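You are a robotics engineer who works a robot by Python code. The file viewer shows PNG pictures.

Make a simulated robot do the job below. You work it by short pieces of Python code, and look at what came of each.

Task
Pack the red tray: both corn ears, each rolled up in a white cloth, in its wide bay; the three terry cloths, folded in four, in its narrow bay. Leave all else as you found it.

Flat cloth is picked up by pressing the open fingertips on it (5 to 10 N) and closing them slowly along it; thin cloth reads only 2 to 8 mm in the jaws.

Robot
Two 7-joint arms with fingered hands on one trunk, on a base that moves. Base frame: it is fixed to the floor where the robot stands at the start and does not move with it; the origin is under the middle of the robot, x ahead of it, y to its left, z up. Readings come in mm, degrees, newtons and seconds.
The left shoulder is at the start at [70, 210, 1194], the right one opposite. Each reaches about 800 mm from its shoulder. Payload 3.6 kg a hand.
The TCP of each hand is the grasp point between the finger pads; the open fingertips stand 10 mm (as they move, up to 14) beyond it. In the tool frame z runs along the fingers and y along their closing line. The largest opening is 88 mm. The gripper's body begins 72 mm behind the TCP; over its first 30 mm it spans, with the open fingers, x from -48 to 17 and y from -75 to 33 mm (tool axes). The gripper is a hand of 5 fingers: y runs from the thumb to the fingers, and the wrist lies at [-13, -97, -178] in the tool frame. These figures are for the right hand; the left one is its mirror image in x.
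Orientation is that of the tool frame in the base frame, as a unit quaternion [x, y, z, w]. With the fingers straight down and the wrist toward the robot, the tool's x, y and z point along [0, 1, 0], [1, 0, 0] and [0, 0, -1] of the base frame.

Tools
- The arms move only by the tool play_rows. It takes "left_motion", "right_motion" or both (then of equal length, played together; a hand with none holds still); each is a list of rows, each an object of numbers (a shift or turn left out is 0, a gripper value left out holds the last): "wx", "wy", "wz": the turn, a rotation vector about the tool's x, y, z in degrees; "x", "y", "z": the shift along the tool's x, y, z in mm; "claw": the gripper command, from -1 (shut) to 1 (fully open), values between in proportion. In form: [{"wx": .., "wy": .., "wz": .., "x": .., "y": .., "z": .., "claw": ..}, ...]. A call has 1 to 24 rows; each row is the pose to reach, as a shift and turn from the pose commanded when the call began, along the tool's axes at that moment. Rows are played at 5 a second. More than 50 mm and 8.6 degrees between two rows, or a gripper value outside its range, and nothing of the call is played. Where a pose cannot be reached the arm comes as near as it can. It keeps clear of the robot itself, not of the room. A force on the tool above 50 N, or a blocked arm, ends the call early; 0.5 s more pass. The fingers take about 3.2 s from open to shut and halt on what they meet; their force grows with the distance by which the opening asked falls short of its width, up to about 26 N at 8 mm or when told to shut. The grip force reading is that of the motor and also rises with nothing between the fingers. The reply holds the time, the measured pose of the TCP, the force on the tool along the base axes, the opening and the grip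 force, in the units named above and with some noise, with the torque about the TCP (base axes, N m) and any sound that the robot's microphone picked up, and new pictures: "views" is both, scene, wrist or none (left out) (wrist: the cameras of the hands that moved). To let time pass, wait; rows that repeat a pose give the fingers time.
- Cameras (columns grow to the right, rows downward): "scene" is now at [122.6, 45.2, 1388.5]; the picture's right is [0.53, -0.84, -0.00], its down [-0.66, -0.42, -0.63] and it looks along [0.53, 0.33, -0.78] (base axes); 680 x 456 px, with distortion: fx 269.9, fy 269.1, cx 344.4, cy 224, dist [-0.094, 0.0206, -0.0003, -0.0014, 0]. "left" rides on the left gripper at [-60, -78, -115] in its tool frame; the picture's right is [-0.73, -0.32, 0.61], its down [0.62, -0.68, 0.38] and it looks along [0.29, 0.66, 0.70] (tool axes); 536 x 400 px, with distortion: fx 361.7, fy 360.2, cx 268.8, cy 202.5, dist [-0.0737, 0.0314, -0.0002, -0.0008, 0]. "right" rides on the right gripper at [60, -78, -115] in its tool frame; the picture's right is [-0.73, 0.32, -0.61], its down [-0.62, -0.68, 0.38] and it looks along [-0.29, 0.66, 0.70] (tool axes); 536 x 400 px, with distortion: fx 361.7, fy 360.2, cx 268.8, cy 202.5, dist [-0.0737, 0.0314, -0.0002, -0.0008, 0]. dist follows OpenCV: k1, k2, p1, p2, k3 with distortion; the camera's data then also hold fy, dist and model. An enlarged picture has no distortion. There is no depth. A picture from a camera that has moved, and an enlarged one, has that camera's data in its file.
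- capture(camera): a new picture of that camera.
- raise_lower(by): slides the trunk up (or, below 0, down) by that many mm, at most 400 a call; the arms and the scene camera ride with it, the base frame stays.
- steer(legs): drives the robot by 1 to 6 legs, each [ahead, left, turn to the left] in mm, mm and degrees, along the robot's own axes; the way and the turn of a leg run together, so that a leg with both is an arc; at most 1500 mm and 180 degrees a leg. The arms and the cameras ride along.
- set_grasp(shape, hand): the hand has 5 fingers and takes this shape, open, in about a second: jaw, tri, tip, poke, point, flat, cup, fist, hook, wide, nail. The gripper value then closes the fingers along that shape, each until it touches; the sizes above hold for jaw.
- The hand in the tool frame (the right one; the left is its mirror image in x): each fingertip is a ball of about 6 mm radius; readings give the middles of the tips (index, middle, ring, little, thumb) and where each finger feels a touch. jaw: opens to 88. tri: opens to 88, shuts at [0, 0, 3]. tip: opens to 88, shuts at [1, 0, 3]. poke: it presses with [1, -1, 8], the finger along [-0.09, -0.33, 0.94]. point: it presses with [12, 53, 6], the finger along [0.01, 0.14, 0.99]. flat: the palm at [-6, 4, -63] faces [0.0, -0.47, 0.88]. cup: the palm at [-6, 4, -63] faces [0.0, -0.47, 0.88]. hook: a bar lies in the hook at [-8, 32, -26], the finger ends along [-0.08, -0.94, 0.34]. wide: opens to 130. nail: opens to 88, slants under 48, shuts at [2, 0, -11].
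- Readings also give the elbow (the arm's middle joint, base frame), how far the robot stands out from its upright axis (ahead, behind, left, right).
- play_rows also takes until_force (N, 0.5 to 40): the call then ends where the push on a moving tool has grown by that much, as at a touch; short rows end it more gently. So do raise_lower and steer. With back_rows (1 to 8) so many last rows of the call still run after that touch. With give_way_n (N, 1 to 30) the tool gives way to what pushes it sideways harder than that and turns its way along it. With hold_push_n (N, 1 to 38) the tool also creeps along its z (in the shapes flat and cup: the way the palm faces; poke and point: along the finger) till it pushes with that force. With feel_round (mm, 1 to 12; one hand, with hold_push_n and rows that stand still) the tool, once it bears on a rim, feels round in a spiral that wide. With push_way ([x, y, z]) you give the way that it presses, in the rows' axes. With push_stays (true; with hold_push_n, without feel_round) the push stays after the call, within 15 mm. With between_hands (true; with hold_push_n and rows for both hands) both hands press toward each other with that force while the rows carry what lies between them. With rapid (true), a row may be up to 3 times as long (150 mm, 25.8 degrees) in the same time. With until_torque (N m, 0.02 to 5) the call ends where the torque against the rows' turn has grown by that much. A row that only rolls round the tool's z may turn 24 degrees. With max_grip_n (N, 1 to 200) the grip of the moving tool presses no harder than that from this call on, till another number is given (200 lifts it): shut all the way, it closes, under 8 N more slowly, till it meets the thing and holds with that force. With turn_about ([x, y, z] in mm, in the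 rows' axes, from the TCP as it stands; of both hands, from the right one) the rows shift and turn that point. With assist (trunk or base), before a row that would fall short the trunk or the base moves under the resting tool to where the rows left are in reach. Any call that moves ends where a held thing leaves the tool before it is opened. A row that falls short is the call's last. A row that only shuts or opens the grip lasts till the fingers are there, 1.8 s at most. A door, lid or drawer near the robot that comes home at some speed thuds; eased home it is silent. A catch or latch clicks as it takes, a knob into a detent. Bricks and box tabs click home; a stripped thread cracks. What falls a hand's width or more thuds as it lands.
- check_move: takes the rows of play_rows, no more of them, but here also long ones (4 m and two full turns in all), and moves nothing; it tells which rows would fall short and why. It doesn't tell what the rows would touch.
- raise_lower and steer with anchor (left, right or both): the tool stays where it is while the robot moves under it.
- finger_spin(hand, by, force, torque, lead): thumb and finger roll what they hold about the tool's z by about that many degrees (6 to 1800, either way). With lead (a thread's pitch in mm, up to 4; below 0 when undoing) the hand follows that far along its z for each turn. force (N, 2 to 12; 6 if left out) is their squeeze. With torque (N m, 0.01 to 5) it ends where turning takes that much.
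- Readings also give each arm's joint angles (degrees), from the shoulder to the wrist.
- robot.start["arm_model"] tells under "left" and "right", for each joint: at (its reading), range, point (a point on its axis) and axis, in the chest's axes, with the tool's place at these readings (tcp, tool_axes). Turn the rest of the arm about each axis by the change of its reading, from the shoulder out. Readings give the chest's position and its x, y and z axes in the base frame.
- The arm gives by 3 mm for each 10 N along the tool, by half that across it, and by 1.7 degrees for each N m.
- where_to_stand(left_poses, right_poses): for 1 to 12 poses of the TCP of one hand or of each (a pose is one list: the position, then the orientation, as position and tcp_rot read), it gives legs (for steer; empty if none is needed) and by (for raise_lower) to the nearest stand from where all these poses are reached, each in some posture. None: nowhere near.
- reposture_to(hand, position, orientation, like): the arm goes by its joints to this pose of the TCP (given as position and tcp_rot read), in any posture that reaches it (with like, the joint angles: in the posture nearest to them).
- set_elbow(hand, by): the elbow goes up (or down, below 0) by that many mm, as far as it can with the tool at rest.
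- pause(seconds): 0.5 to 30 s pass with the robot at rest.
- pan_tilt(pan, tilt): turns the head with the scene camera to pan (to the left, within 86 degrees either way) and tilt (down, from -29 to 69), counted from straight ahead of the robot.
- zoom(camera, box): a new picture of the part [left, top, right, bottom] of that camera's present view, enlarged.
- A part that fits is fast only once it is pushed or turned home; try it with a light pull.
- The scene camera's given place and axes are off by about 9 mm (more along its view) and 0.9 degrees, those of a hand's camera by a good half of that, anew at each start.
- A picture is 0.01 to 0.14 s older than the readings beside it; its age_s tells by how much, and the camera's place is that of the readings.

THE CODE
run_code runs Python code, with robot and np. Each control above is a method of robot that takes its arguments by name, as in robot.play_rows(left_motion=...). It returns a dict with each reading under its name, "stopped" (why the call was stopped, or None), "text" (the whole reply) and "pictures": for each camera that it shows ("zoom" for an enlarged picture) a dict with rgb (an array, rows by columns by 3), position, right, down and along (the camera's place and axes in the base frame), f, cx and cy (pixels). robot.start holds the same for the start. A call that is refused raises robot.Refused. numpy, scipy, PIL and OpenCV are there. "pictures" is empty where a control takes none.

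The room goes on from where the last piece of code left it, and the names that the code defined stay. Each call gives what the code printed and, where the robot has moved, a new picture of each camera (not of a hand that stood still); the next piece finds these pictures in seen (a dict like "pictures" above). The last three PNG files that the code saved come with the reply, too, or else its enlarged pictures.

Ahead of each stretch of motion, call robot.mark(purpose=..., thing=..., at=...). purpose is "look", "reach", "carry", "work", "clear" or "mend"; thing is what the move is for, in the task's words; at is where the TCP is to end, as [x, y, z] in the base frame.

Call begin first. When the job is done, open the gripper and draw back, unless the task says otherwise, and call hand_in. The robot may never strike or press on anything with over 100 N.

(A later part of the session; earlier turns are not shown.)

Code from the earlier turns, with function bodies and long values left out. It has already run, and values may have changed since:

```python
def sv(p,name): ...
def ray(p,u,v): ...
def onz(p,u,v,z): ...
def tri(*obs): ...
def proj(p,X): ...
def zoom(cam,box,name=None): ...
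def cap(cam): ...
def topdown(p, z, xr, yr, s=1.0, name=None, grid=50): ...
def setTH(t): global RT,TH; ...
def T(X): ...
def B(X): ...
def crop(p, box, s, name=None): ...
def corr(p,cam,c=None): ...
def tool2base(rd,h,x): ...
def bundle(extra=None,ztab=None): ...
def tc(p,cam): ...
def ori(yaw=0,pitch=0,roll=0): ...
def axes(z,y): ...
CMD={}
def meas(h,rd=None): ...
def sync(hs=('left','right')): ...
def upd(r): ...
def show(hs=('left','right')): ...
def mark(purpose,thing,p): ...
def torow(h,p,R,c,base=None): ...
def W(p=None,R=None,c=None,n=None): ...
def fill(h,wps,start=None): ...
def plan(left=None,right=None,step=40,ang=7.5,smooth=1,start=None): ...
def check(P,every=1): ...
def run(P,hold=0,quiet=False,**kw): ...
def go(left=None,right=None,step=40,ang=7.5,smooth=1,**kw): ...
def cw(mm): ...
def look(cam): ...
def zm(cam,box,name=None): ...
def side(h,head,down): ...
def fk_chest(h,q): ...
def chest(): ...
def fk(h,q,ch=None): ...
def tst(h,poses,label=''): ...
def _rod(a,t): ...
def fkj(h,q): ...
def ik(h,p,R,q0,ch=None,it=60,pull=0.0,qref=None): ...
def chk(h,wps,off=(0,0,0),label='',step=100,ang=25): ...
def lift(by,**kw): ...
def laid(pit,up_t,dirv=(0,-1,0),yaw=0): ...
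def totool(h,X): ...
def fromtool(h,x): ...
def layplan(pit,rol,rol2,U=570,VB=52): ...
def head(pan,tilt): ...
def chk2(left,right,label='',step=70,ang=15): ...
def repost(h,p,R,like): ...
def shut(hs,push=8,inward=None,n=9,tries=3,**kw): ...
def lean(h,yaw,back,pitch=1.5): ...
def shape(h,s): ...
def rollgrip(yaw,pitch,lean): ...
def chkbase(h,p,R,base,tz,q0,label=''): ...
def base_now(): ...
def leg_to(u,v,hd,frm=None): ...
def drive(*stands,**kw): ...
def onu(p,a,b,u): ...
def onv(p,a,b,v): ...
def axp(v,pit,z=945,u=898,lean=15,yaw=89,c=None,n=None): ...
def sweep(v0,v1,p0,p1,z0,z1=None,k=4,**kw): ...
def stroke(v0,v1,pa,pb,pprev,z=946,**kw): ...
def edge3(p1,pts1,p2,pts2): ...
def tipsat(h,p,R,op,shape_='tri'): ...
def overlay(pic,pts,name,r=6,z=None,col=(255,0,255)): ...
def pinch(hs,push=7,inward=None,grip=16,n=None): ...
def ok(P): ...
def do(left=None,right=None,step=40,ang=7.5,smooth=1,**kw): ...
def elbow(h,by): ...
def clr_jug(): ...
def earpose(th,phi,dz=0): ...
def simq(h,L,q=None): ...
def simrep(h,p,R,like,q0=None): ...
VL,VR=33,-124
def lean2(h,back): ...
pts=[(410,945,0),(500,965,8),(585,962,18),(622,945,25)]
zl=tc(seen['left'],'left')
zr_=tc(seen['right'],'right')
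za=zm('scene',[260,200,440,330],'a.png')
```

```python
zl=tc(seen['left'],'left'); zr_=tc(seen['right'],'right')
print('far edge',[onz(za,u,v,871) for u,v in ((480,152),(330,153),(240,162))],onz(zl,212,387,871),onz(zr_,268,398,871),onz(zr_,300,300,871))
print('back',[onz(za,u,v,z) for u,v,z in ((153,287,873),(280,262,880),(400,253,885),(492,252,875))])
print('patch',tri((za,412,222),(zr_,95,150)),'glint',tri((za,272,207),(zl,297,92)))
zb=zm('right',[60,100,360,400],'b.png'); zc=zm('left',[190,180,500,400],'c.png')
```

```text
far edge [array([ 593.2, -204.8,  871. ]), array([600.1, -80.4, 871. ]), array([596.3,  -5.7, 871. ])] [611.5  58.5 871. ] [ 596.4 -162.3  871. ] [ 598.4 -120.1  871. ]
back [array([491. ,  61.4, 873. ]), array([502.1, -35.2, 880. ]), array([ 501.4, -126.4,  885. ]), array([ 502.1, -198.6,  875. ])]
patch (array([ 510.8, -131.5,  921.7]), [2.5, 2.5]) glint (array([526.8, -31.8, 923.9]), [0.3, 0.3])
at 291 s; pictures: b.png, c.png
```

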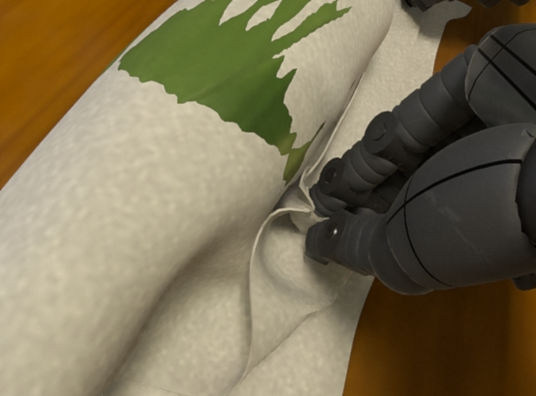

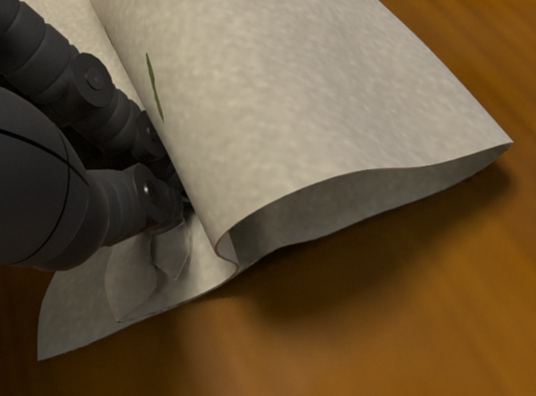

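```python
seq=[(526,106),(512,98),(497,80),(484,60),(475,45)]
def ride(h,c,al):
    rho,za_,dc,v=(38.5,898.5,0,VR) if h=='right' else (30,899.5,5,VL)
    return W([c+dc+rho*np.sin(np.radians(al))+7,v,za_+rho*np.cos(np.radians(al))+1],lean2(h,23),n=2)
r=do(left=[ride('left',*s_) for s_ in seq],right=[ride('right',*s_) for s_ in seq],step=15)
za=zm('scene',[260,210,440,340],'a.png')
```

```text
left joints allow a turn about the tool's z of: [40.0, -30.0] / right joints allow a turn about the tool's z of: [180.0, -30.0]
left: p=[508.   32.9 919.9] z=[-0.39, -0.02, -0.92] y=[0.04, -1.0, 0.01] F=[-0.2  1.5 -0.8] w=0.0 gf=7.8 q=[69.6, 31.8, -108.5, 78.1, 129.5, -49.0, -60.2] elbow=[ 410.   310.7 1238. ]
right: p=[ 509.7 -124.5  923.8] z=[-0.39, 0.03, -0.92] y=[0.04, 1.0, 0.01] F=[ 1.3 -0.3 -0.7] w=0.0 gf=16.1 q=[57.3, 36.1, -88.0, 79.0, 113.9, -59.2, -54.7] elbow=[ 383.7 -405.3 1200. ]
t 293.1 stopped None trunk z 1342.6
at 293 s; pictures: scene, right, left, a.png
```

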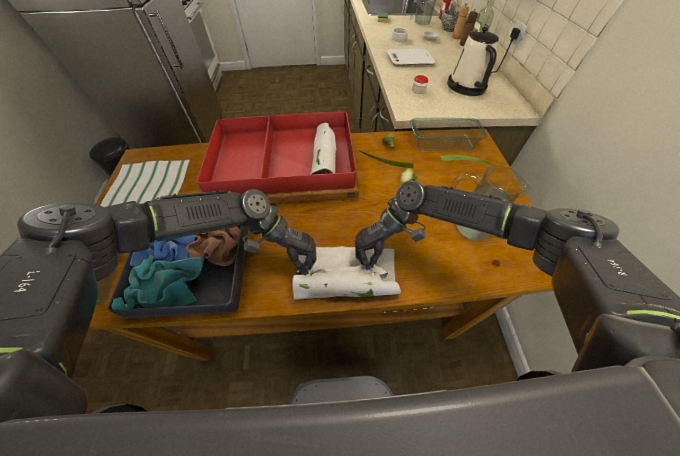

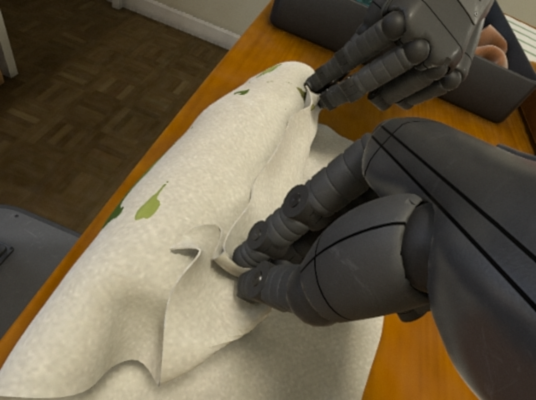

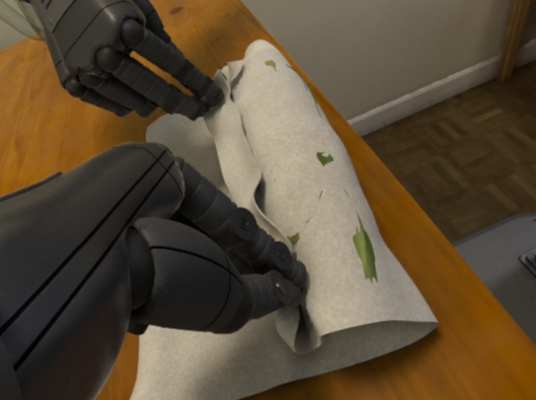

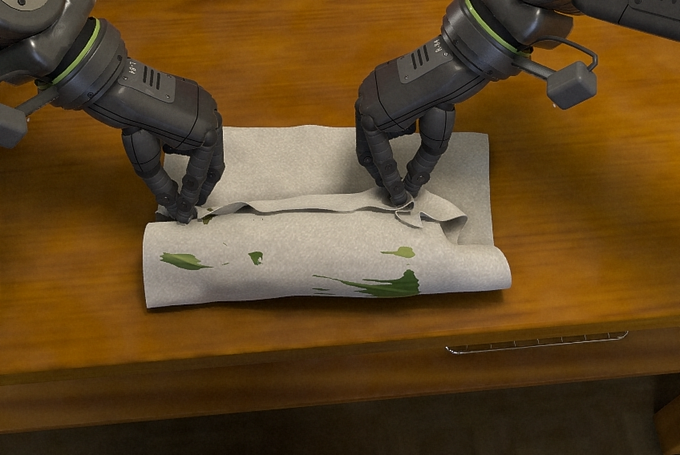

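```python
pl=CMD['left'][0]; pr=CMD['right'][0]
mark('clear','edge of the second white cloth',[560,VL,960])
r=do(left=[W(pl+[10,0,-5],n=2),W(c=cw(22),n=1)],right=[W(pr+[10,0,-7],n=2),W(c=cw(22),n=1)],hold=3,smooth=0,quiet=True)
r=do(left=[W(pl+[40,0,-8],n=3),W(pl+[55,25,35],lean('left',80,8),cw(40)),W([540,130,985],ori(-70,10),cw(60))],right=[W(pr+[40,0,-10],n=3),W(pr+[55,-10,35],lean('right',80,8),cw(40)),W([520,-160,990],ori(45,15),cw(60))],step=35)
za=zm('scene',[260,210,440,340],'a.png')
```

```text
left_mean force: [-1.46, 1.2, -0.9] / right_mean force: [0.81, -0.55, -1.05] / left joints allow a turn about the tool's z of: [30.0, -40.0] / right joints allow a turn about the tool's z of: [170.0, -30.0]
left joints allow a turn about the tool's z of: [160.0, -10.0] / right joints allow a turn about the tool's z of: [60.0, -20.0]
left: p=[540.1 129.9 983.3] z=[0.06, -0.16, -0.98] y=[0.33, -0.93, 0.17] F=[-0.5 -0.9 -0.2] w=62.6 gf=0.1 q=[77.1, 60.1, -111.5, 104.5, 119.2, -21.3, -58.2] elbow=[ 323.3  425.  1293. ]
right: p=[ 520.  -160.3  987.1] z=[0.17, 0.18, -0.97] y=[0.68, 0.68, 0.25] F=[ 0.9 -1.5 -1.8] w=57.4 gf=0.0 q=[39.6, 61.3, -74.8, 122.0, 27.4, -29.8, 34.5] elbow=[ 276.3 -504.2 1215. ]
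t 298.7 stopped None trunk z 1342.4
at 299 s; pictures: scene, right, left, a.png
```

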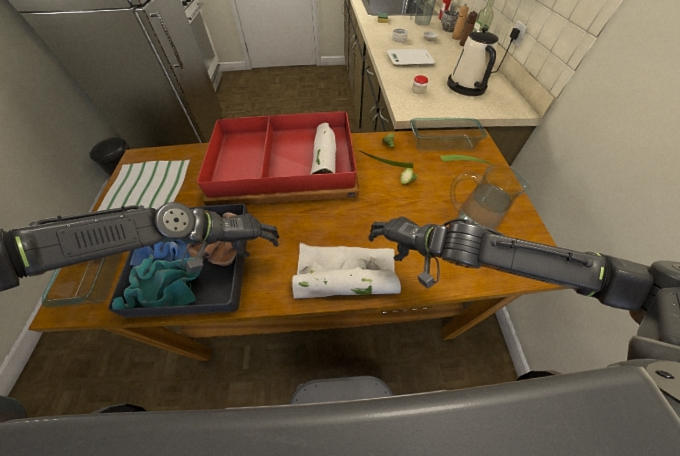

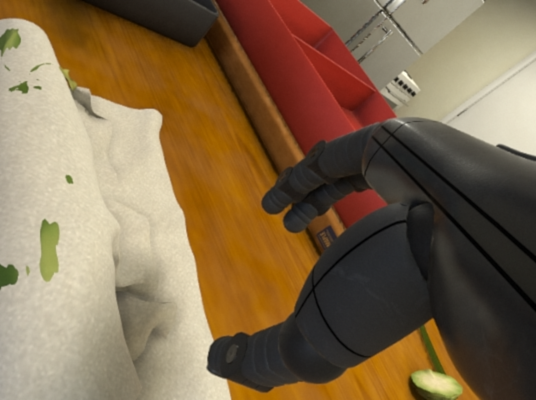

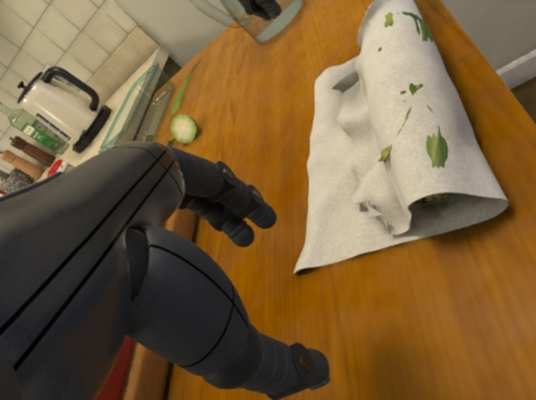

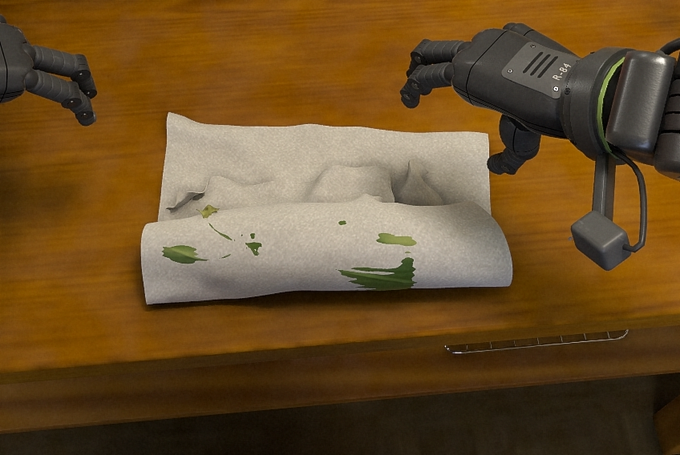

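```python
zl=tc(seen['left'],'left'); zr_=tc(seen['right'],'right')
print('top patch',tri((za,397,239),(zr_,49,250)),tri((za,179,254),(zl,437,148)),'far',onz(za,320,125,871),onz(za,488,134,871),onz(za,168,113,873),'back',onz(za,330,292,885))
mark('reach','second rolled ear, to roll it on',[426,-60,884])
shape('right','flat'); sync(['right'])
Rf=ori(0,31)
P=plan(right=[W([440,-70,935],Rf),W([426,-60,905]),W([426,-60,887],n=2),W([640,-60,882])],step=30); print(ok(P))
r=do(right=[W([440,-70,935],Rf),W([426,-60,905]),W([426,-60,886],n=2)],step=30,quiet=True)
r=go(right=[W(n=7)],hold_push_n=6); print(r.get('right_touch'))
za=zm('scene',[260,210,440,340],'a.png')
```

```text
top patch (array([ 465.6, -116.8,  931.1]), [1.3, 1.3]) (array([469.5,  36. , 917.2]), [0.9, 0.9]) far [592.7 -71.7 871. ] [ 575.5 -209.1  871. ] [611.   53.8 873. ] back [445.7 -69.3 885. ]
right flat [[10.4, 77.7, -16.6], [-9.2, 84.4, -11.3], [-27.0, 77.1, -16.1], [-46.6, 55.6, -23.3], [40.1, 44.2, -38.9]] 80.6
True
right joints allow a turn about the tool's z of: [50.0, -260.0]
right resync 13.0 0.8
left_mean force: [-0.31, -0.8, -0.25] / right_mean force: [1.15, -1.37, 0.86] / right_touch: [-, -, [-27.4, 76.1, -21.6], [-46.8, 63.8, -27.9], -] / right joints allow a turn about the tool's z of: [60.0, -250.0]
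right: p=[427.9 -60.2 873.1] z=[0.53, -0.0, -0.85] y=[0.85, 0.0, 0.53] F=[ 1.  -2.5  3.9] w=0.0 gf=0.1 q=[-8.4, 19.8, -62.8, 102.7, -69.4, -63.4, 89.3] elbow=[ 129.6 -329.6 1047. ]
t 304.6 stopped None trunk z 1342.5
[None, None, [-27.4, 76.1, -21.6], [-46.8, 63.8, -27.9], None]
at 305 s; pictures: scene, right, a.png
```

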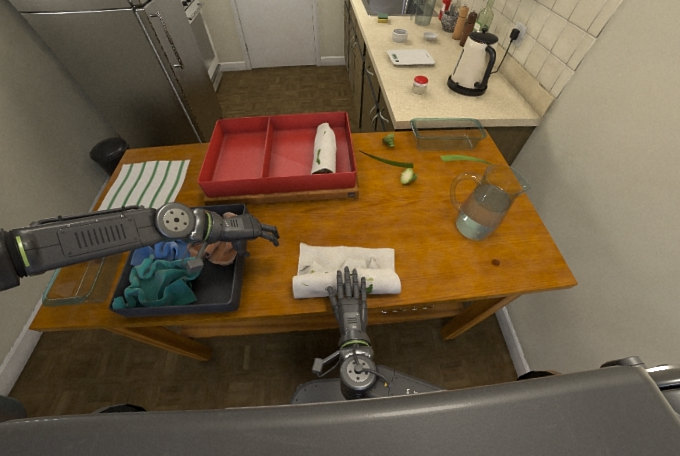

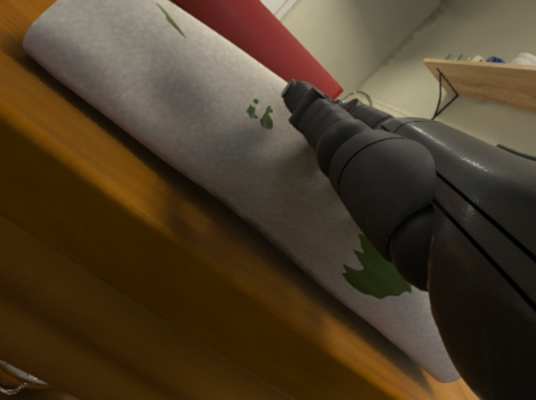

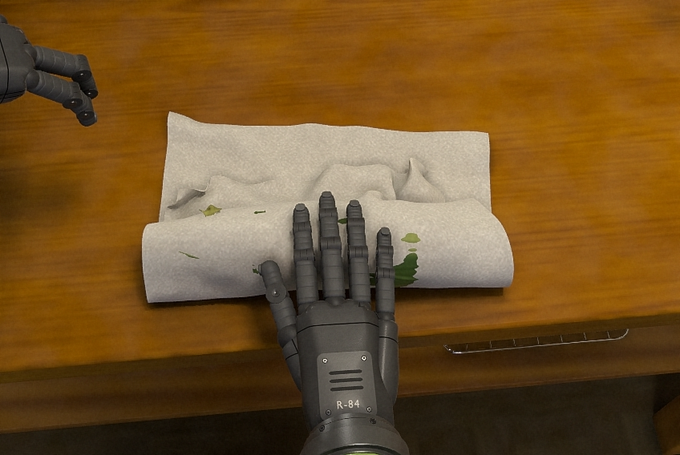

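```python
p=CMD['right'][0]
mark('work','roll the second ear up in the white cloth',[640,-66,880])
r=do(right=[W(n=1),W(p+[110,-3,3])],step=10,hold_push_n=6,smooth=0); print(r.get('right_touch'))
za=zm('scene',[260,200,440,330],'a.png'); zl=zm('left',[280,0,536,290],'b.png')
```

```text
right resync 5.2 0.8
right_touch: [-, -, -, -, [20.3, 16.8, -52.3]] / right joints allow a turn about the tool's z of: [50.0, -120.0]
right: p=[536.7 -62.1 881. ] z=[0.52, 0.01, -0.85] y=[0.85, -0.0, 0.52] F=[-0.6 -1.  11.7] w=0.0 gf=0.1 q=[3.2, 15.8, -55.4, 94.9, -56.5, -54.9, 83.2] elbow=[ 193.2 -309.9 1042. ]
t 308.7 stopped None trunk z 1342.5
[None, None, None, None, [20.3, 16.8, -52.3]]
at 309 s; pictures: scene, right, a.png, b.png
```

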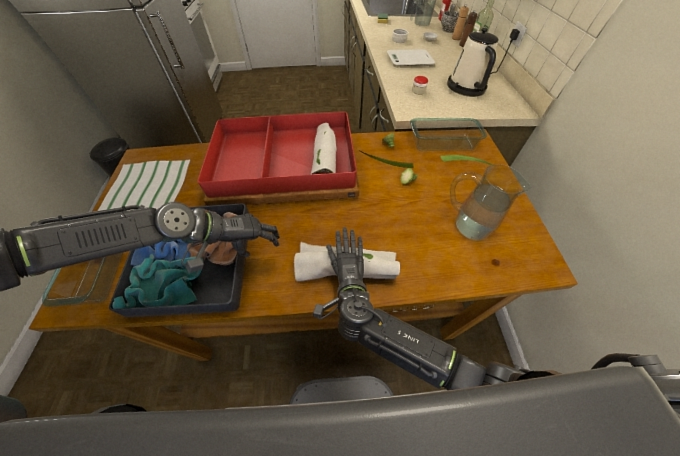

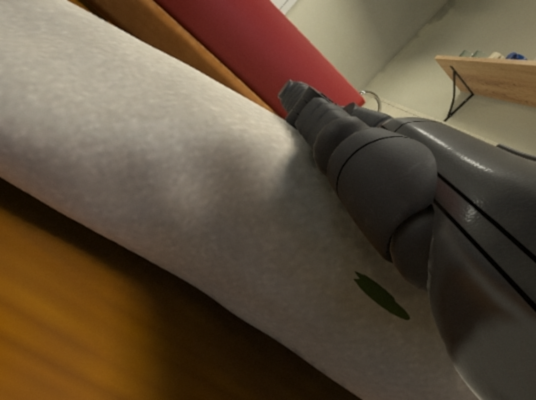

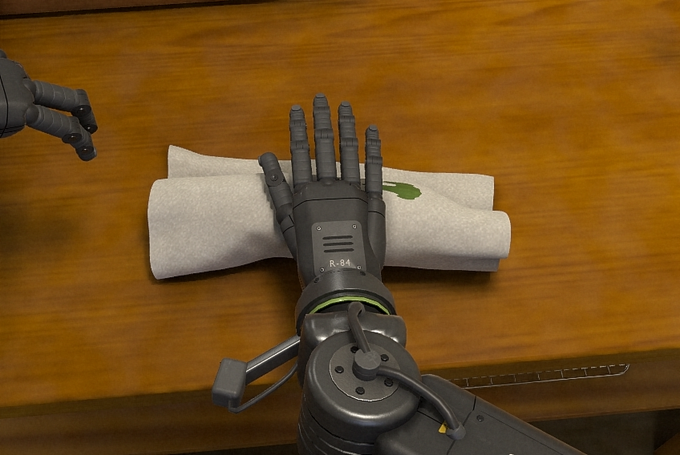

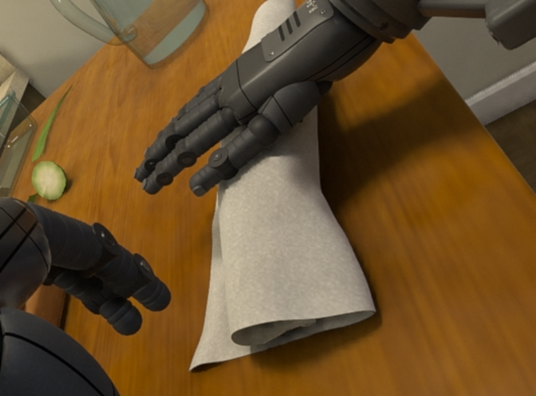

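```python
p=CMD['right'][0]
r=do(right=[W(p+[104,-3,1])],step=10,hold_push_n=6,smooth=0); print(r.get('right_touch'))
za=zm('scene',[260,190,440,320],'a.png'); zl=zm('left',[230,0,486,290],'b.png')
```

```text
right resync 2.7 0.7
right_touch: [-, -, -, -, [8.1, -24.1, -70.5]] / right joints allow a turn about the tool's z of: [40.0, -110.0]
right: p=[641.2 -67.  883.9] z=[0.51, 0.01, -0.86] y=[0.86, 0.0, 0.51] F=[ 1.2 -2.9  4.4] w=0.0 gf=0.1 q=[16.0, 10.3, -50.4, 79.3, -47.8, -46.5, 79.6] elbow=[ 261.4 -281.1 1054. ]
t 312.1 stopped None trunk z 1342.4
[None, None, None, None, [8.1, -24.1, -70.5]]
at 313 s; pictures: scene, right, a.png, b.png
```

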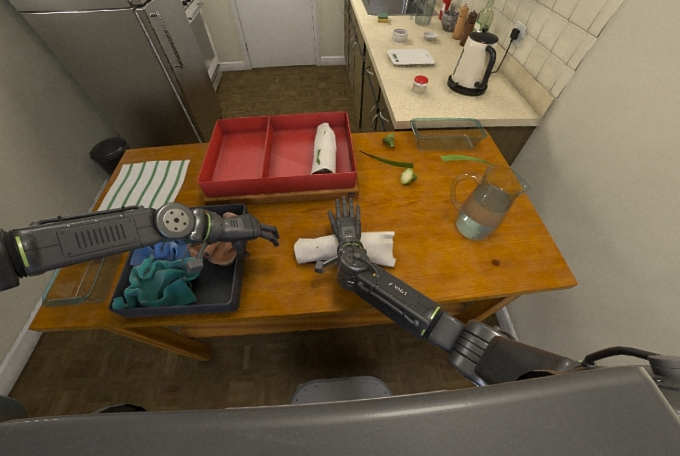

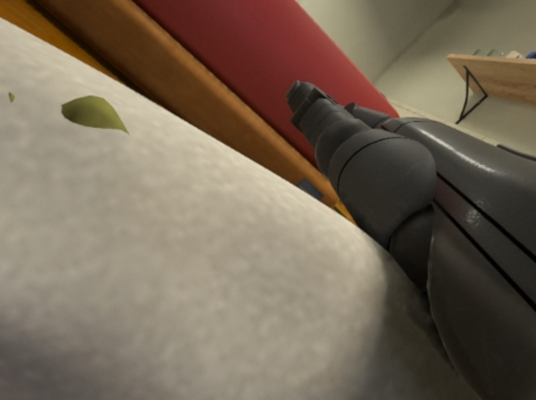

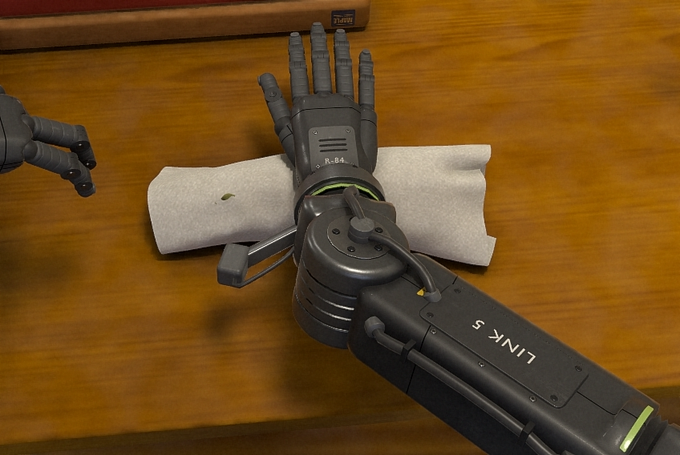

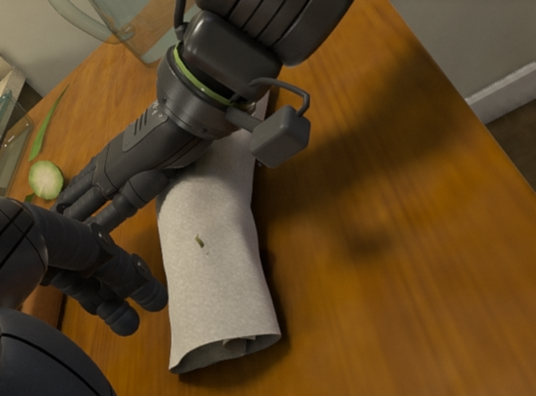

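```python
p=CMD['right'][0]
mark('clear','second rolled ear',[560,-300,980])
r=do(right=[W(p+[-3,0,30],n=2),W([590,-200,960],ori(20,22)),W([560,-300,975],ori(50,12))],step=40)
za=zm('scene',[280,200,410,295],'a.png'); topdown(za,899,(480,700),(-240,120),2.5,'b.png'); zr_=look('right'); sv(zr_,'c.png')
```

```text
right joints allow a turn about the tool's z of: [0.0, -160.0]
right: p=[ 558.8 -299.3  974.4] z=[0.14, 0.16, -0.98] y=[0.63, 0.75, 0.21] F=[ 1.5 -1.  -1. ] w=0.0 gf=0.1 q=[51.8, 72.6, -84.6, 103.5, 106.4, -17.8, -44.5] elbow=[ 256.9 -533.  1271. ]
t 316.6 stopped None trunk z 1342.4
at 317 s; pictures: scene, right, a.png, b.png, c.png
```

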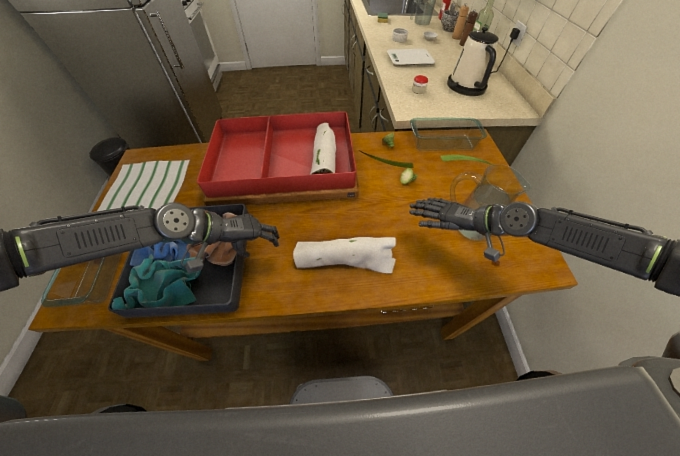

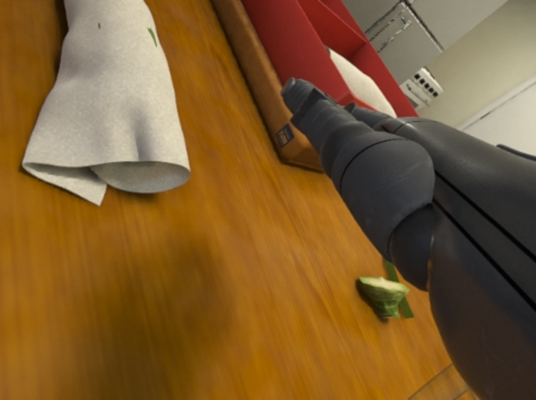

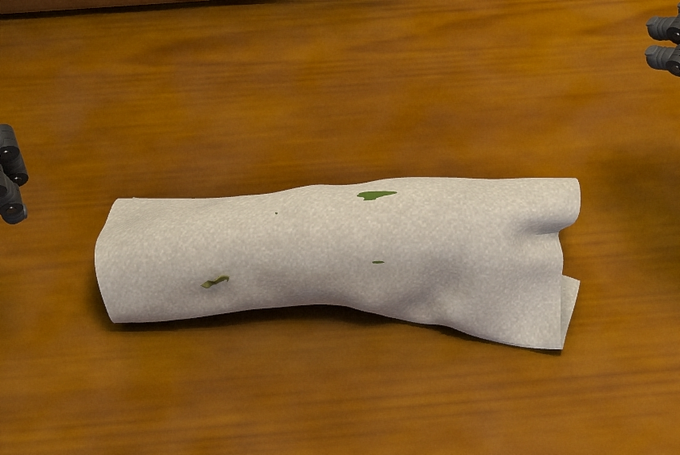

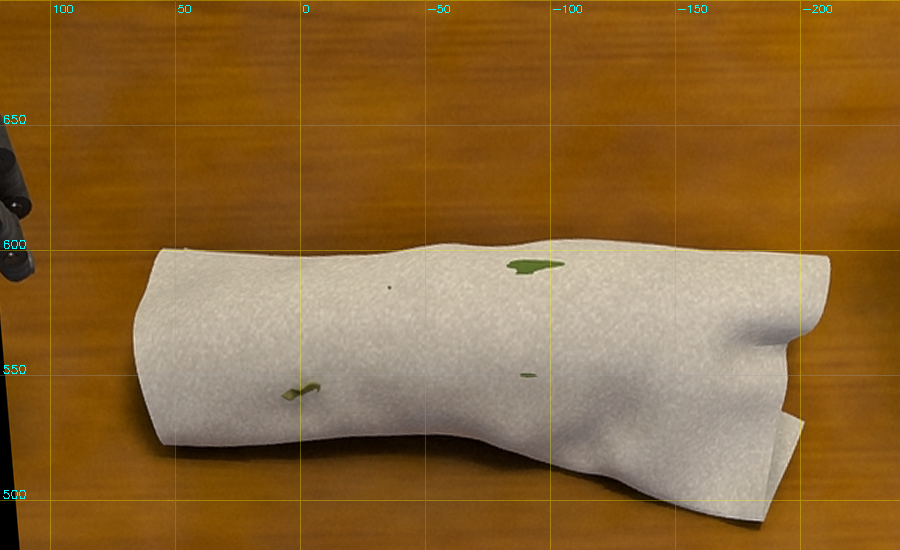

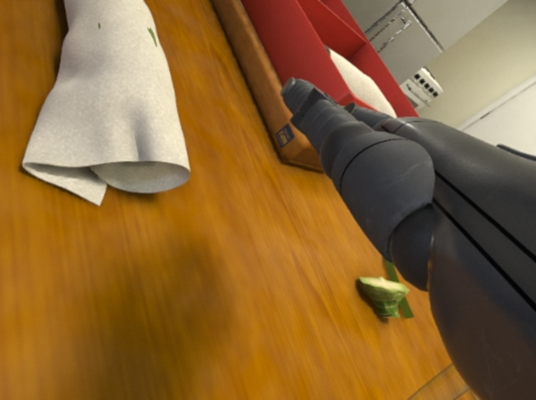

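```python
zo=zm('scene',[260,210,440,340])
print('nub before',onz(zo,209,211,905),'tip patch',onz(zo,179,254,917),'butt patch edge',onz(zo,414,275,915))
zl=look('left')
print('nub now',onz(za,215,282,915),'patch',tri((za,375,195),(zr_,152,37)))
GR=np.array([569,-66,899.]); Rr=ori(2,28,8); zr=Rr.as_matrix()[:,2]
for R_ in (ori(2,28,12),ori(2,28,8),ori(2,28,0)):
    P=plan(left=[W([530,20,990],ori(-25,22,3)),W(GR-R_.as_matrix()[:,2]*60,R_),W(GR)],step=35); print(ok(P),simq('left',P['left'])[-1])
for base in ((220,-20,-15),(230,20,-15),(235,-20,-20)):
  for tz in (1342,1280):
    chkbase('left',[900,80,947],ori(-89,15,8),base,tz,[60,30,-70,40,90,-60,-50])
```

```text
nub before [505.9  16.1 905. ] tip patch [468.8  35.9 917. ] butt patch edge [ 443.8 -127.8  915. ]
nub now [534.8  -1.8 915. ] patch (array([576.5, -91.3, 928.8]), [1.0, 1.0])
True (array([  17.6,    2.3,  -65.3,   81.3,  130.9,   75.3, -104.8]), np.float64(0.009009425073894177), array([ 261.8,  156.9, 1052.9]))
True (array([  20.1,    5.8,  -69.1,   83.9,  135.2,   74.7, -100.7]), np.float64(0.008203831590650856), array([ 272.9,  175. , 1056.9]))
True (array([ 24.1,  11.7, -74.7,  88. , 140.8,  71.2, -92.3]), np.float64(0.0076228072181242276), array([ 289.1,  205.9, 1066.2]))
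 (220, -20, -15) 1342 [  57.9   20.5  -16.    12.4   81.1  -73.8 -111.2] 0.4 elbow [ 618.3  194.1 1212.2]
 (220, -20, -15) 1280 [ 52.7  33.5 -38.   42.6 101.1 -70.6 -90.9] 0.0 elbow [ 598.2  255.8 1137.8]
 (230, 20, -15) 1342 [ 49.8  23.9 -31.1  33.1  93.5 -67.4 -97.9] 0.0 elbow [ 606.3  250.8 1176.7]
 (230, 20, -15) 1280 [ 50.9  32.8 -40.4  50.1 100.  -66.  -84.4] 0.0 elbow [ 604.1  292.7 1128.7]
 (235, -20, -20) 1342 [ 40.5  36.9 -28.7  45.  100.  -67.7 -95.9] 0.0 elbow [ 603.6  253.1 1166.1]
 (235, -20, -20) 1280 [ 42.2  44.9 -34.6  58.3 104.7 -66.5 -85. ] 0.0 elbow [ 602.6  287.7 1127.1]
at 317 s; pictures: scene, 402_zoom.png
```

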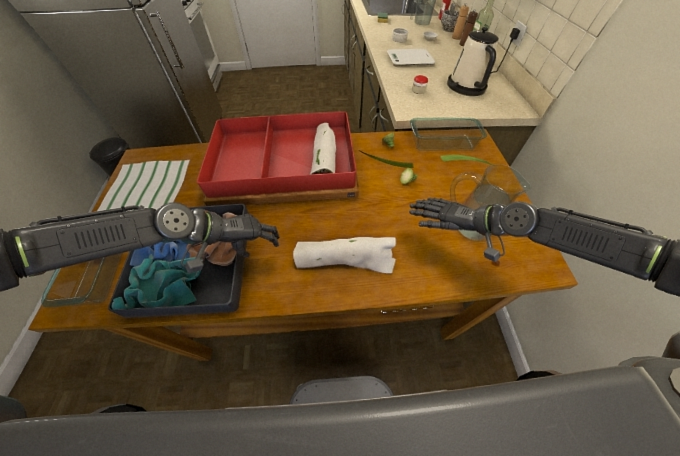

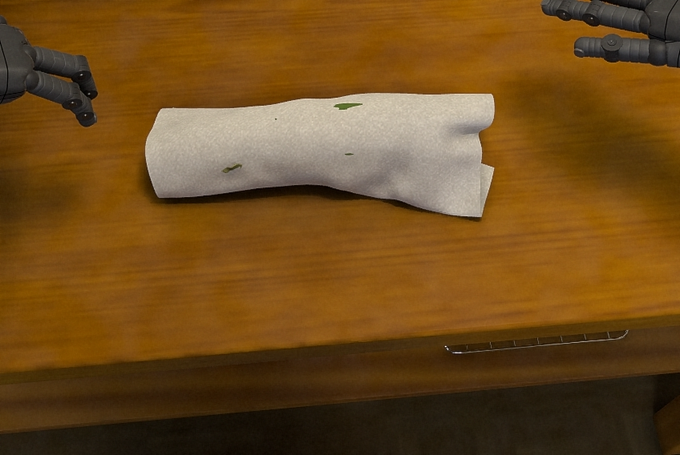

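```python
GR=np.array([568,-77,899.]); Rr=ori(2,21,9); zr=Rr.as_matrix()[:,2]
mark('reach','second rolled ear',GR)
shape('left','jaw'); sync(['left'])
pre=GR-zr*85
q=simrep('left',pre,Rr,[20,10,-60,95,-35,-68,65])
```

```text
left jaw [[-4.7, 48.5, 2.7], [9.4, 49.0, 3.9], [23.3, 43.1, 2.3], [36.6, 41.9, -12.5], [0.0, -49.6, 1.5]] 82.2
left [  8.3  -5.1 -53.9  99.4 -48.1 -79.8  51.3] 0.0 elbow [ 218.4  120.  1044.7]
   [[539, 129, 984], [505, 67, 939], [492, 6, 907], [497, -57, 900], [514, -108, 918], [533, -123, 950], [538, -91, 977]]
at 318 s; pictures: scene, left
```

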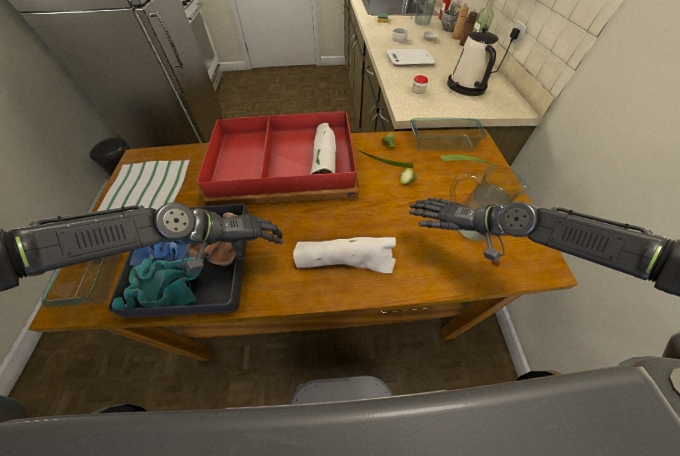

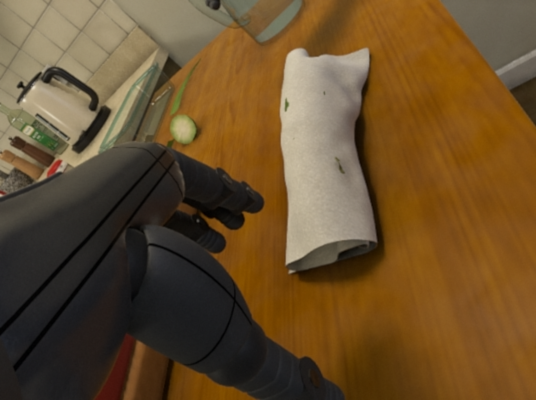

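```python
Rr=ori(2,21,5); zr=Rr.as_matrix()[:,2]
cands={'a':[W([540,60,1000],ori(-40,0)),W([545,-30,990],ori(-10,8)),W(GR-zr*60,Rr),W(GR)],
       'b':[W([560,80,1010],ori(-30,0)),W([560,-20,1000],ori(0,10)),W(GR-zr*60,Rr),W(GR)]}
for k,w in cands.items():
    P=plan(left=w,step=35); print(k,ok(P),len(P['left']),*[f'{q} {e:.0f}' for q,e,_ in simq('left',P['left'])[::3]],sep='\n')
```

```text
a
True
13
[  91.8   54.1 -130.3  108.9  100.3   -9.3  -26.8] 0
[  74.9   50.8 -105.7  117.5   39.9  -39.3   45.6] 0
[ 64.4  37.6 -97.5 118.4  19.5 -65.1  75.6] 0
[  86.9    4.  -131.6  108.    22.7  -80.7  128.1] 0
[  80.7  -14.7 -147.    85.8   29.3  -78.   142.5] 0
b
True
14
[  88.8   56.3 -126.   108.   104.8  -11.6  -33.2] 0
[  77.    55.  -107.2  115.7   44.   -33.8   40.8] 0
[ 69.4  44.4 -98.6 118.7  26.5 -59.9  71.6] 0
[  79.8   20.4 -116.8  113.2   19.7  -80.8  112. ] 0
[  86.5  -14.7 -145.1   93.5   32.3  -80.5  143.8] 0
at 318 s; pictures: scene
```

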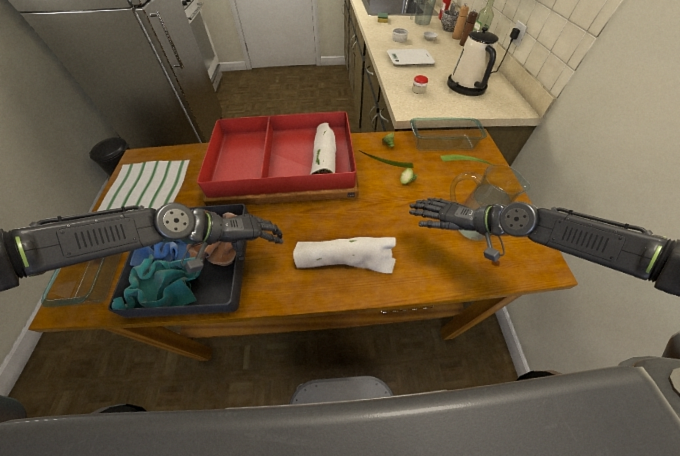

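```python
elbow('left',-150)
w=[W([540,40,1000],ori(-30,12)),W(GR-zr*65,Rr),W(GR-zr*15),W(GR,n=2)]
P=plan(left=w,step=35); print(ok(P),len(P['left']),*[f'{q} {e:.0f}' for q,e,_ in simq('left',P['left'])[::3]],sep='\n')
```

```text
left: p=[539.2 128.9 983. ] z=[0.06, -0.16, -0.98] y=[0.33, -0.93, 0.17] F=[-0.5 -0.7  0. ] w=81.6 gf=0.1 q=[19.6, 48.8, -34.2, 104.6, 83.2, -56.3, -47.2] elbow=[ 248.7  391.8 1149. ]
t 319.4 stopped None trunk z 1342.8
True
14
[ 18.1  48.3 -34.9 108.9  74.1 -51.9 -34.5] 0
[ 12.6  39.2 -34.5 119.7  37.1 -54.7   4.1] 0
[  6.6  18.9 -38.2 120.4  -2.3 -66.1  25. ] 0
[  2.4  -2.5 -45.  103.5 -42.  -67.2  44.4] 0
[  4.6  -5.9 -44.5  87.3 -50.2 -60.7  57.2] 0
at 320 s; pictures: scene
```

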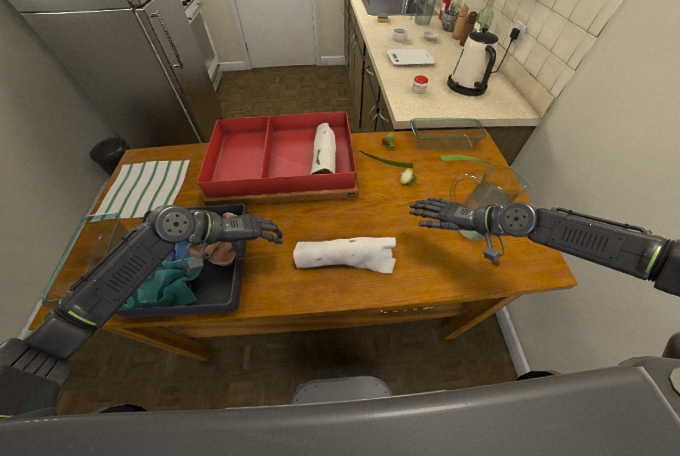

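```python
r=run(P); assert not r['stopped']
za=zm('scene',[280,200,410,295],'a.png'); zr_=zm('right',[0,0,260,220],'b.png')
```

```text
left joints allow a turn about the tool's z of: [200.0, -10.0]
left: p=[569.3 -76.2 898.8] z=[0.35, 0.1, -0.93] y=[0.93, 0.03, 0.36] F=[ 1.  -1.2  0.4] w=81.6 gf=0.1 q=[10.6, -0.8, -52.4, 85.9, -45.1, -65.7, 64.1] elbow=[ 229.8  143.8 1045. ]
t 325.6 stopped None trunk z 1342.6
at 327 s; pictures: scene, left, a.png, b.png
```

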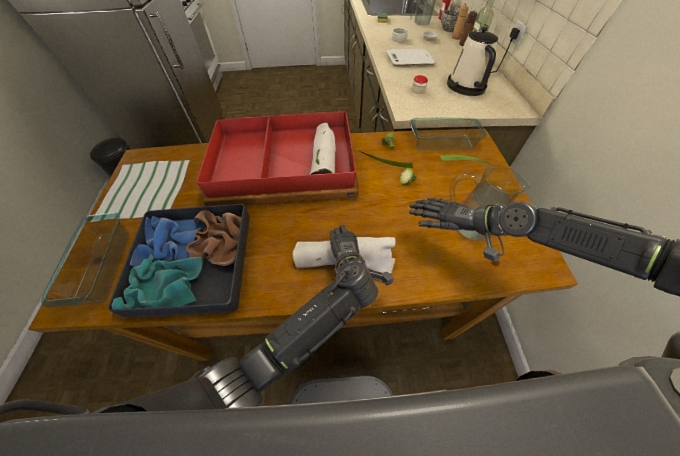

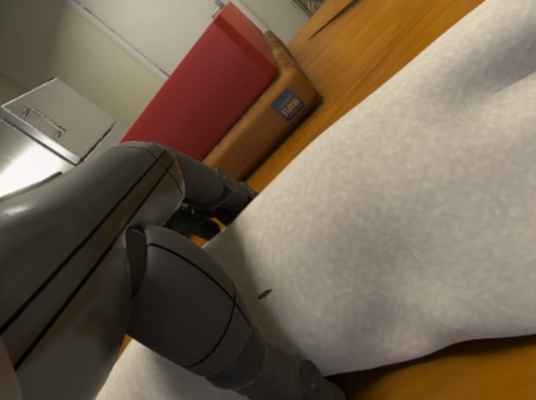

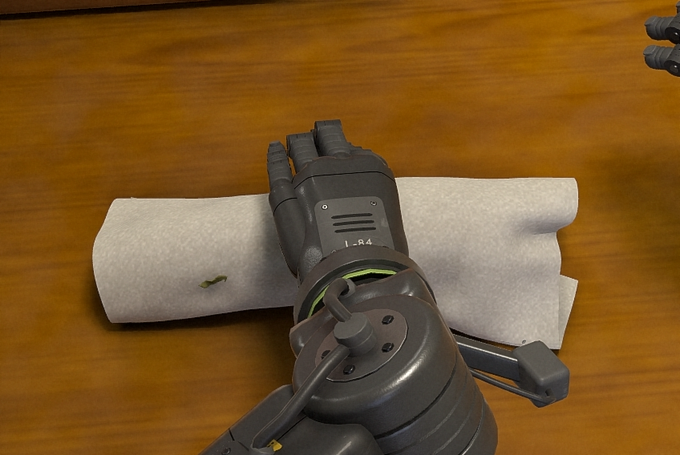

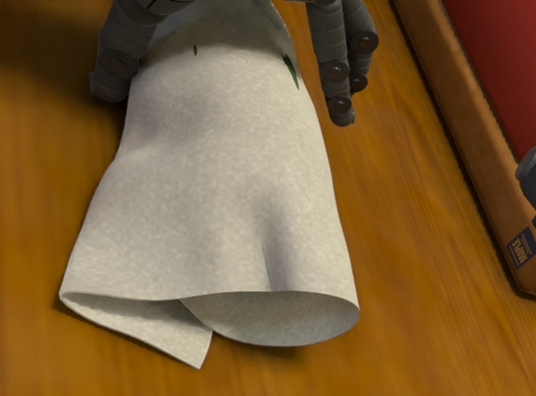

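```python
r=do(left=[W(c=-1,n=1),W(GR+zr*2+[-2,0,0],n=2)],hold=4,max_grip_n=24,smooth=0); print(r.get('left_touch'))
mark('carry','second rolled ear to the wide bay',[900,85,947])
r=do(left=[W(GR+[-2,0,15],n=2),W(GR+[0,10,75],ori(-8,18,5),n=3)]); print(r.get('left_touch'),r['left_torque'])
za=zm('scene',[280,190,420,295],'a.png'); zr_=look('right'); sv(zr_,'b.png')
```

```text
left_mean force: [1.79, -0.98, 1.2] / left_touch: [[-6.8, 32.4, -10.1], [9.1, 29.8, 2.4], -, -, [-1.0, -28.2, 0.9]] / right_mean force: [1.62, -0.19, -1.21] / left joints allow a turn about the tool's z of: [210.0, -10.0]
left: p=[568.2 -75.7 896.9] z=[0.35, 0.1, -0.93] y=[0.93, 0.04, 0.36] F=[ 0.8 -1.4  0.4] w=53.9 gf=23.9 q=[10.4, -0.7, -52.4, 85.8, -45.3, -65.5, 64.4] elbow=[ 229.1  145.1 1045. ]
t 333.5 stopped None trunk z 1342.5
[[-6.8, 32.4, -10.1], [9.1, 29.8, 2.4], None, None, [-1.0, -28.2, 0.9]]
left_touch: [[-6.5, 32.1, -9.9], [9.0, 29.4, 2.8], -, -, [-1.9, -30.0, 1.8]] / left joints allow a turn about the tool's z of: [240.0, -20.0]
left: p=[569.7 -66.5 974. ] z=[0.32, 0.05, -0.95] y=[0.94, -0.13, 0.31] F=[ 1.1 -1.2 -3.9] w=53.6 gf=23.8 q=[13.4, 5.1, -50.4, 104.4, -27.7, -71.7, 44.3] elbow=[ 245.2  176.9 1048. ]
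t 335.1 stopped None trunk z 1342.9
[[-6.5, 32.1, -9.9], [9.0, 29.4, 2.8], None, None, [-1.9, -30.0, 1.8]] [0.09, 0.11, 0.12]
at 335 s; pictures: scene, left, a.png, b.png
```

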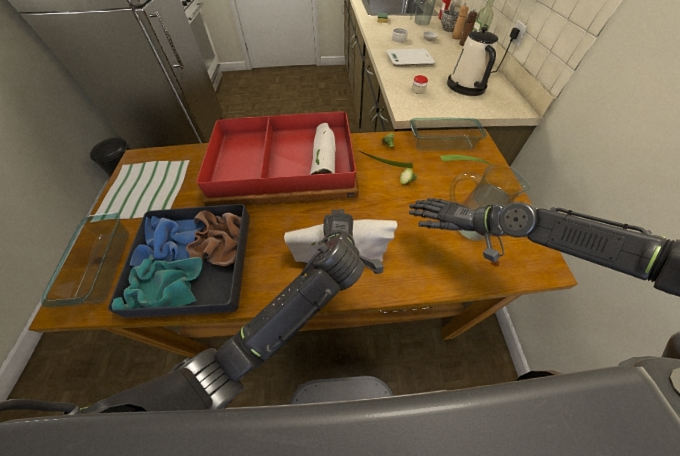

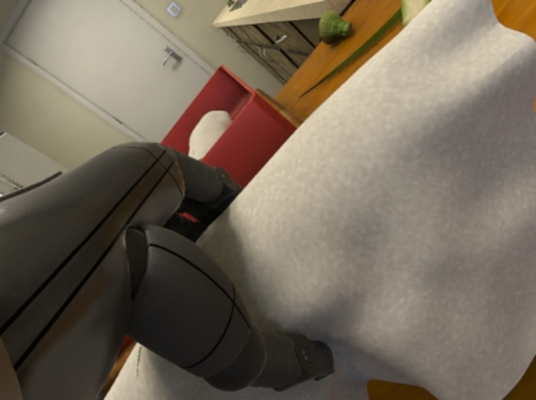

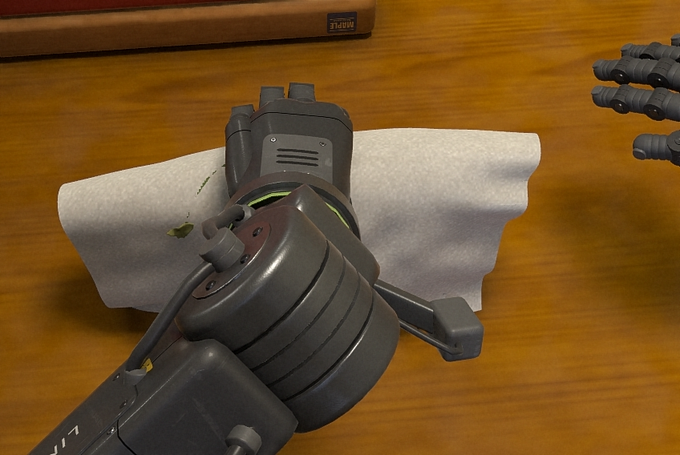

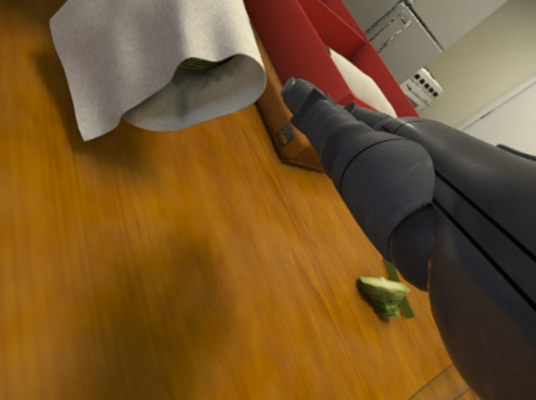

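```python
nub_t=Rr.inv().apply(np.array([535,-2,915])-np.array([568.2,-75.7,896.9])); Xn=fromtool('left',nub_t); print(Xn,proj(za,Xn),'seen (180,231)',onz(za,180,231,Xn[2]),onu(za,180,231,Xn[0]))
o,d=ray(zr_,200,70)
for v in (-140,-150,-160): print(onv(zr_,200,75,v))
print('tail corner',tri((za,481,312),(zr_,84,141)))
```

```text
[550.7  11.7 994.1] [[166.7 207.8]] seen (180,231) [535.6   4.4 994.1] [550.7   6.8 968.4]
[ 596.1 -140.   945.6]
[ 588.7 -150.   951.9]
[ 581.4 -160.   958.1]
tail corner (array([ 533. , -171.6,  886.2]), [3.2, 3.2])
at 335 s; pictures: none, as the robot has not moved
```

```python
r=do(left=[W([590,60,1050],ori(-30,15,5)),W([640,200,1095],ori(-71,14,5))],right=[W([530,-260,1050],ori(45,12)),W([500,-190,1120],ori(40,12))],step=35,ang=6); print(r.get('left_touch'))
r=drive((232,0,-18)); show()
za=zm('scene',[170,110,400,330],'a.png')
```

```text
left_touch: [[-6.9, 32.6, -10.8], [8.6, 29.9, 2.5], -, -, [-2.5, -29.6, 1.9]] / left joints allow a turn about the tool's z of: [50.0, -100.0] / right joints allow a turn about the tool's z of: [10.0, -220.0]
left: p=[ 641.1  202.2 1095.1] z=[0.16, -0.19, -0.97] y=[0.32, -0.92, 0.24] F=[-0.8 -1.3 -3.5] w=53.5 gf=24.1 q=[40.5, 50.1, -32.7, 87.9, 97.4, -67.2, -57.2] elbow=[ 308.6  398.  1199. ]
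right: p=[ 498.1 -187.5 1118.6] z=[0.17, 0.13, -0.98] y=[0.75, 0.63, 0.21] F=[ 0.8 -1.4 -0.8] w=0.0 gf=0.0 q=[63.9, 74.6, -79.0, 141.5, 44.5, -45.0, 40.4] elbow=[ 262.1 -536.6 1299. ]
t 338.4 stopped None trunk z 1341.5
[[-6.9, 32.6, -10.8], [8.6, 29.9, 2.5], None, None, [-2.5, -29.6, 1.9]]
base [228.3  -4.2 -17.3] None
['left_touch: [[-7.1, 32.9, -9.9], [9.4, 30.2, 2.7], -, -, [-1.7, -30.0, 1.4]]']
left: p=[ 832.3   55.  1095. ] z=[0.1, -0.24, -0.97] y=[0.02, -0.97, 0.24] F=[-0.3 -1.3 -3.5] w=53.5 gf=24.1 q=[40.5, 50.2, -32.7, 88.0, 97.5, -67.1, -57.1] elbow=[ 575.8  343.6 1199. ]
right: p=[ 576.1 -271.5 1118.6] z=[0.2, 0.07, -0.98] y=[0.91, 0.37, 0.21] F=[ 0.8 -1.7 -1.2] w=0.0 gf=0.1 q=[63.9, 74.7, -79.0, 141.6, 44.5, -44.9, 40.4] elbow=[ 242.9 -531.2 1299. ]
t 344.1 stopped None trunk z 1341.5
at 344 s; pictures: scene, right, left, a.png
```

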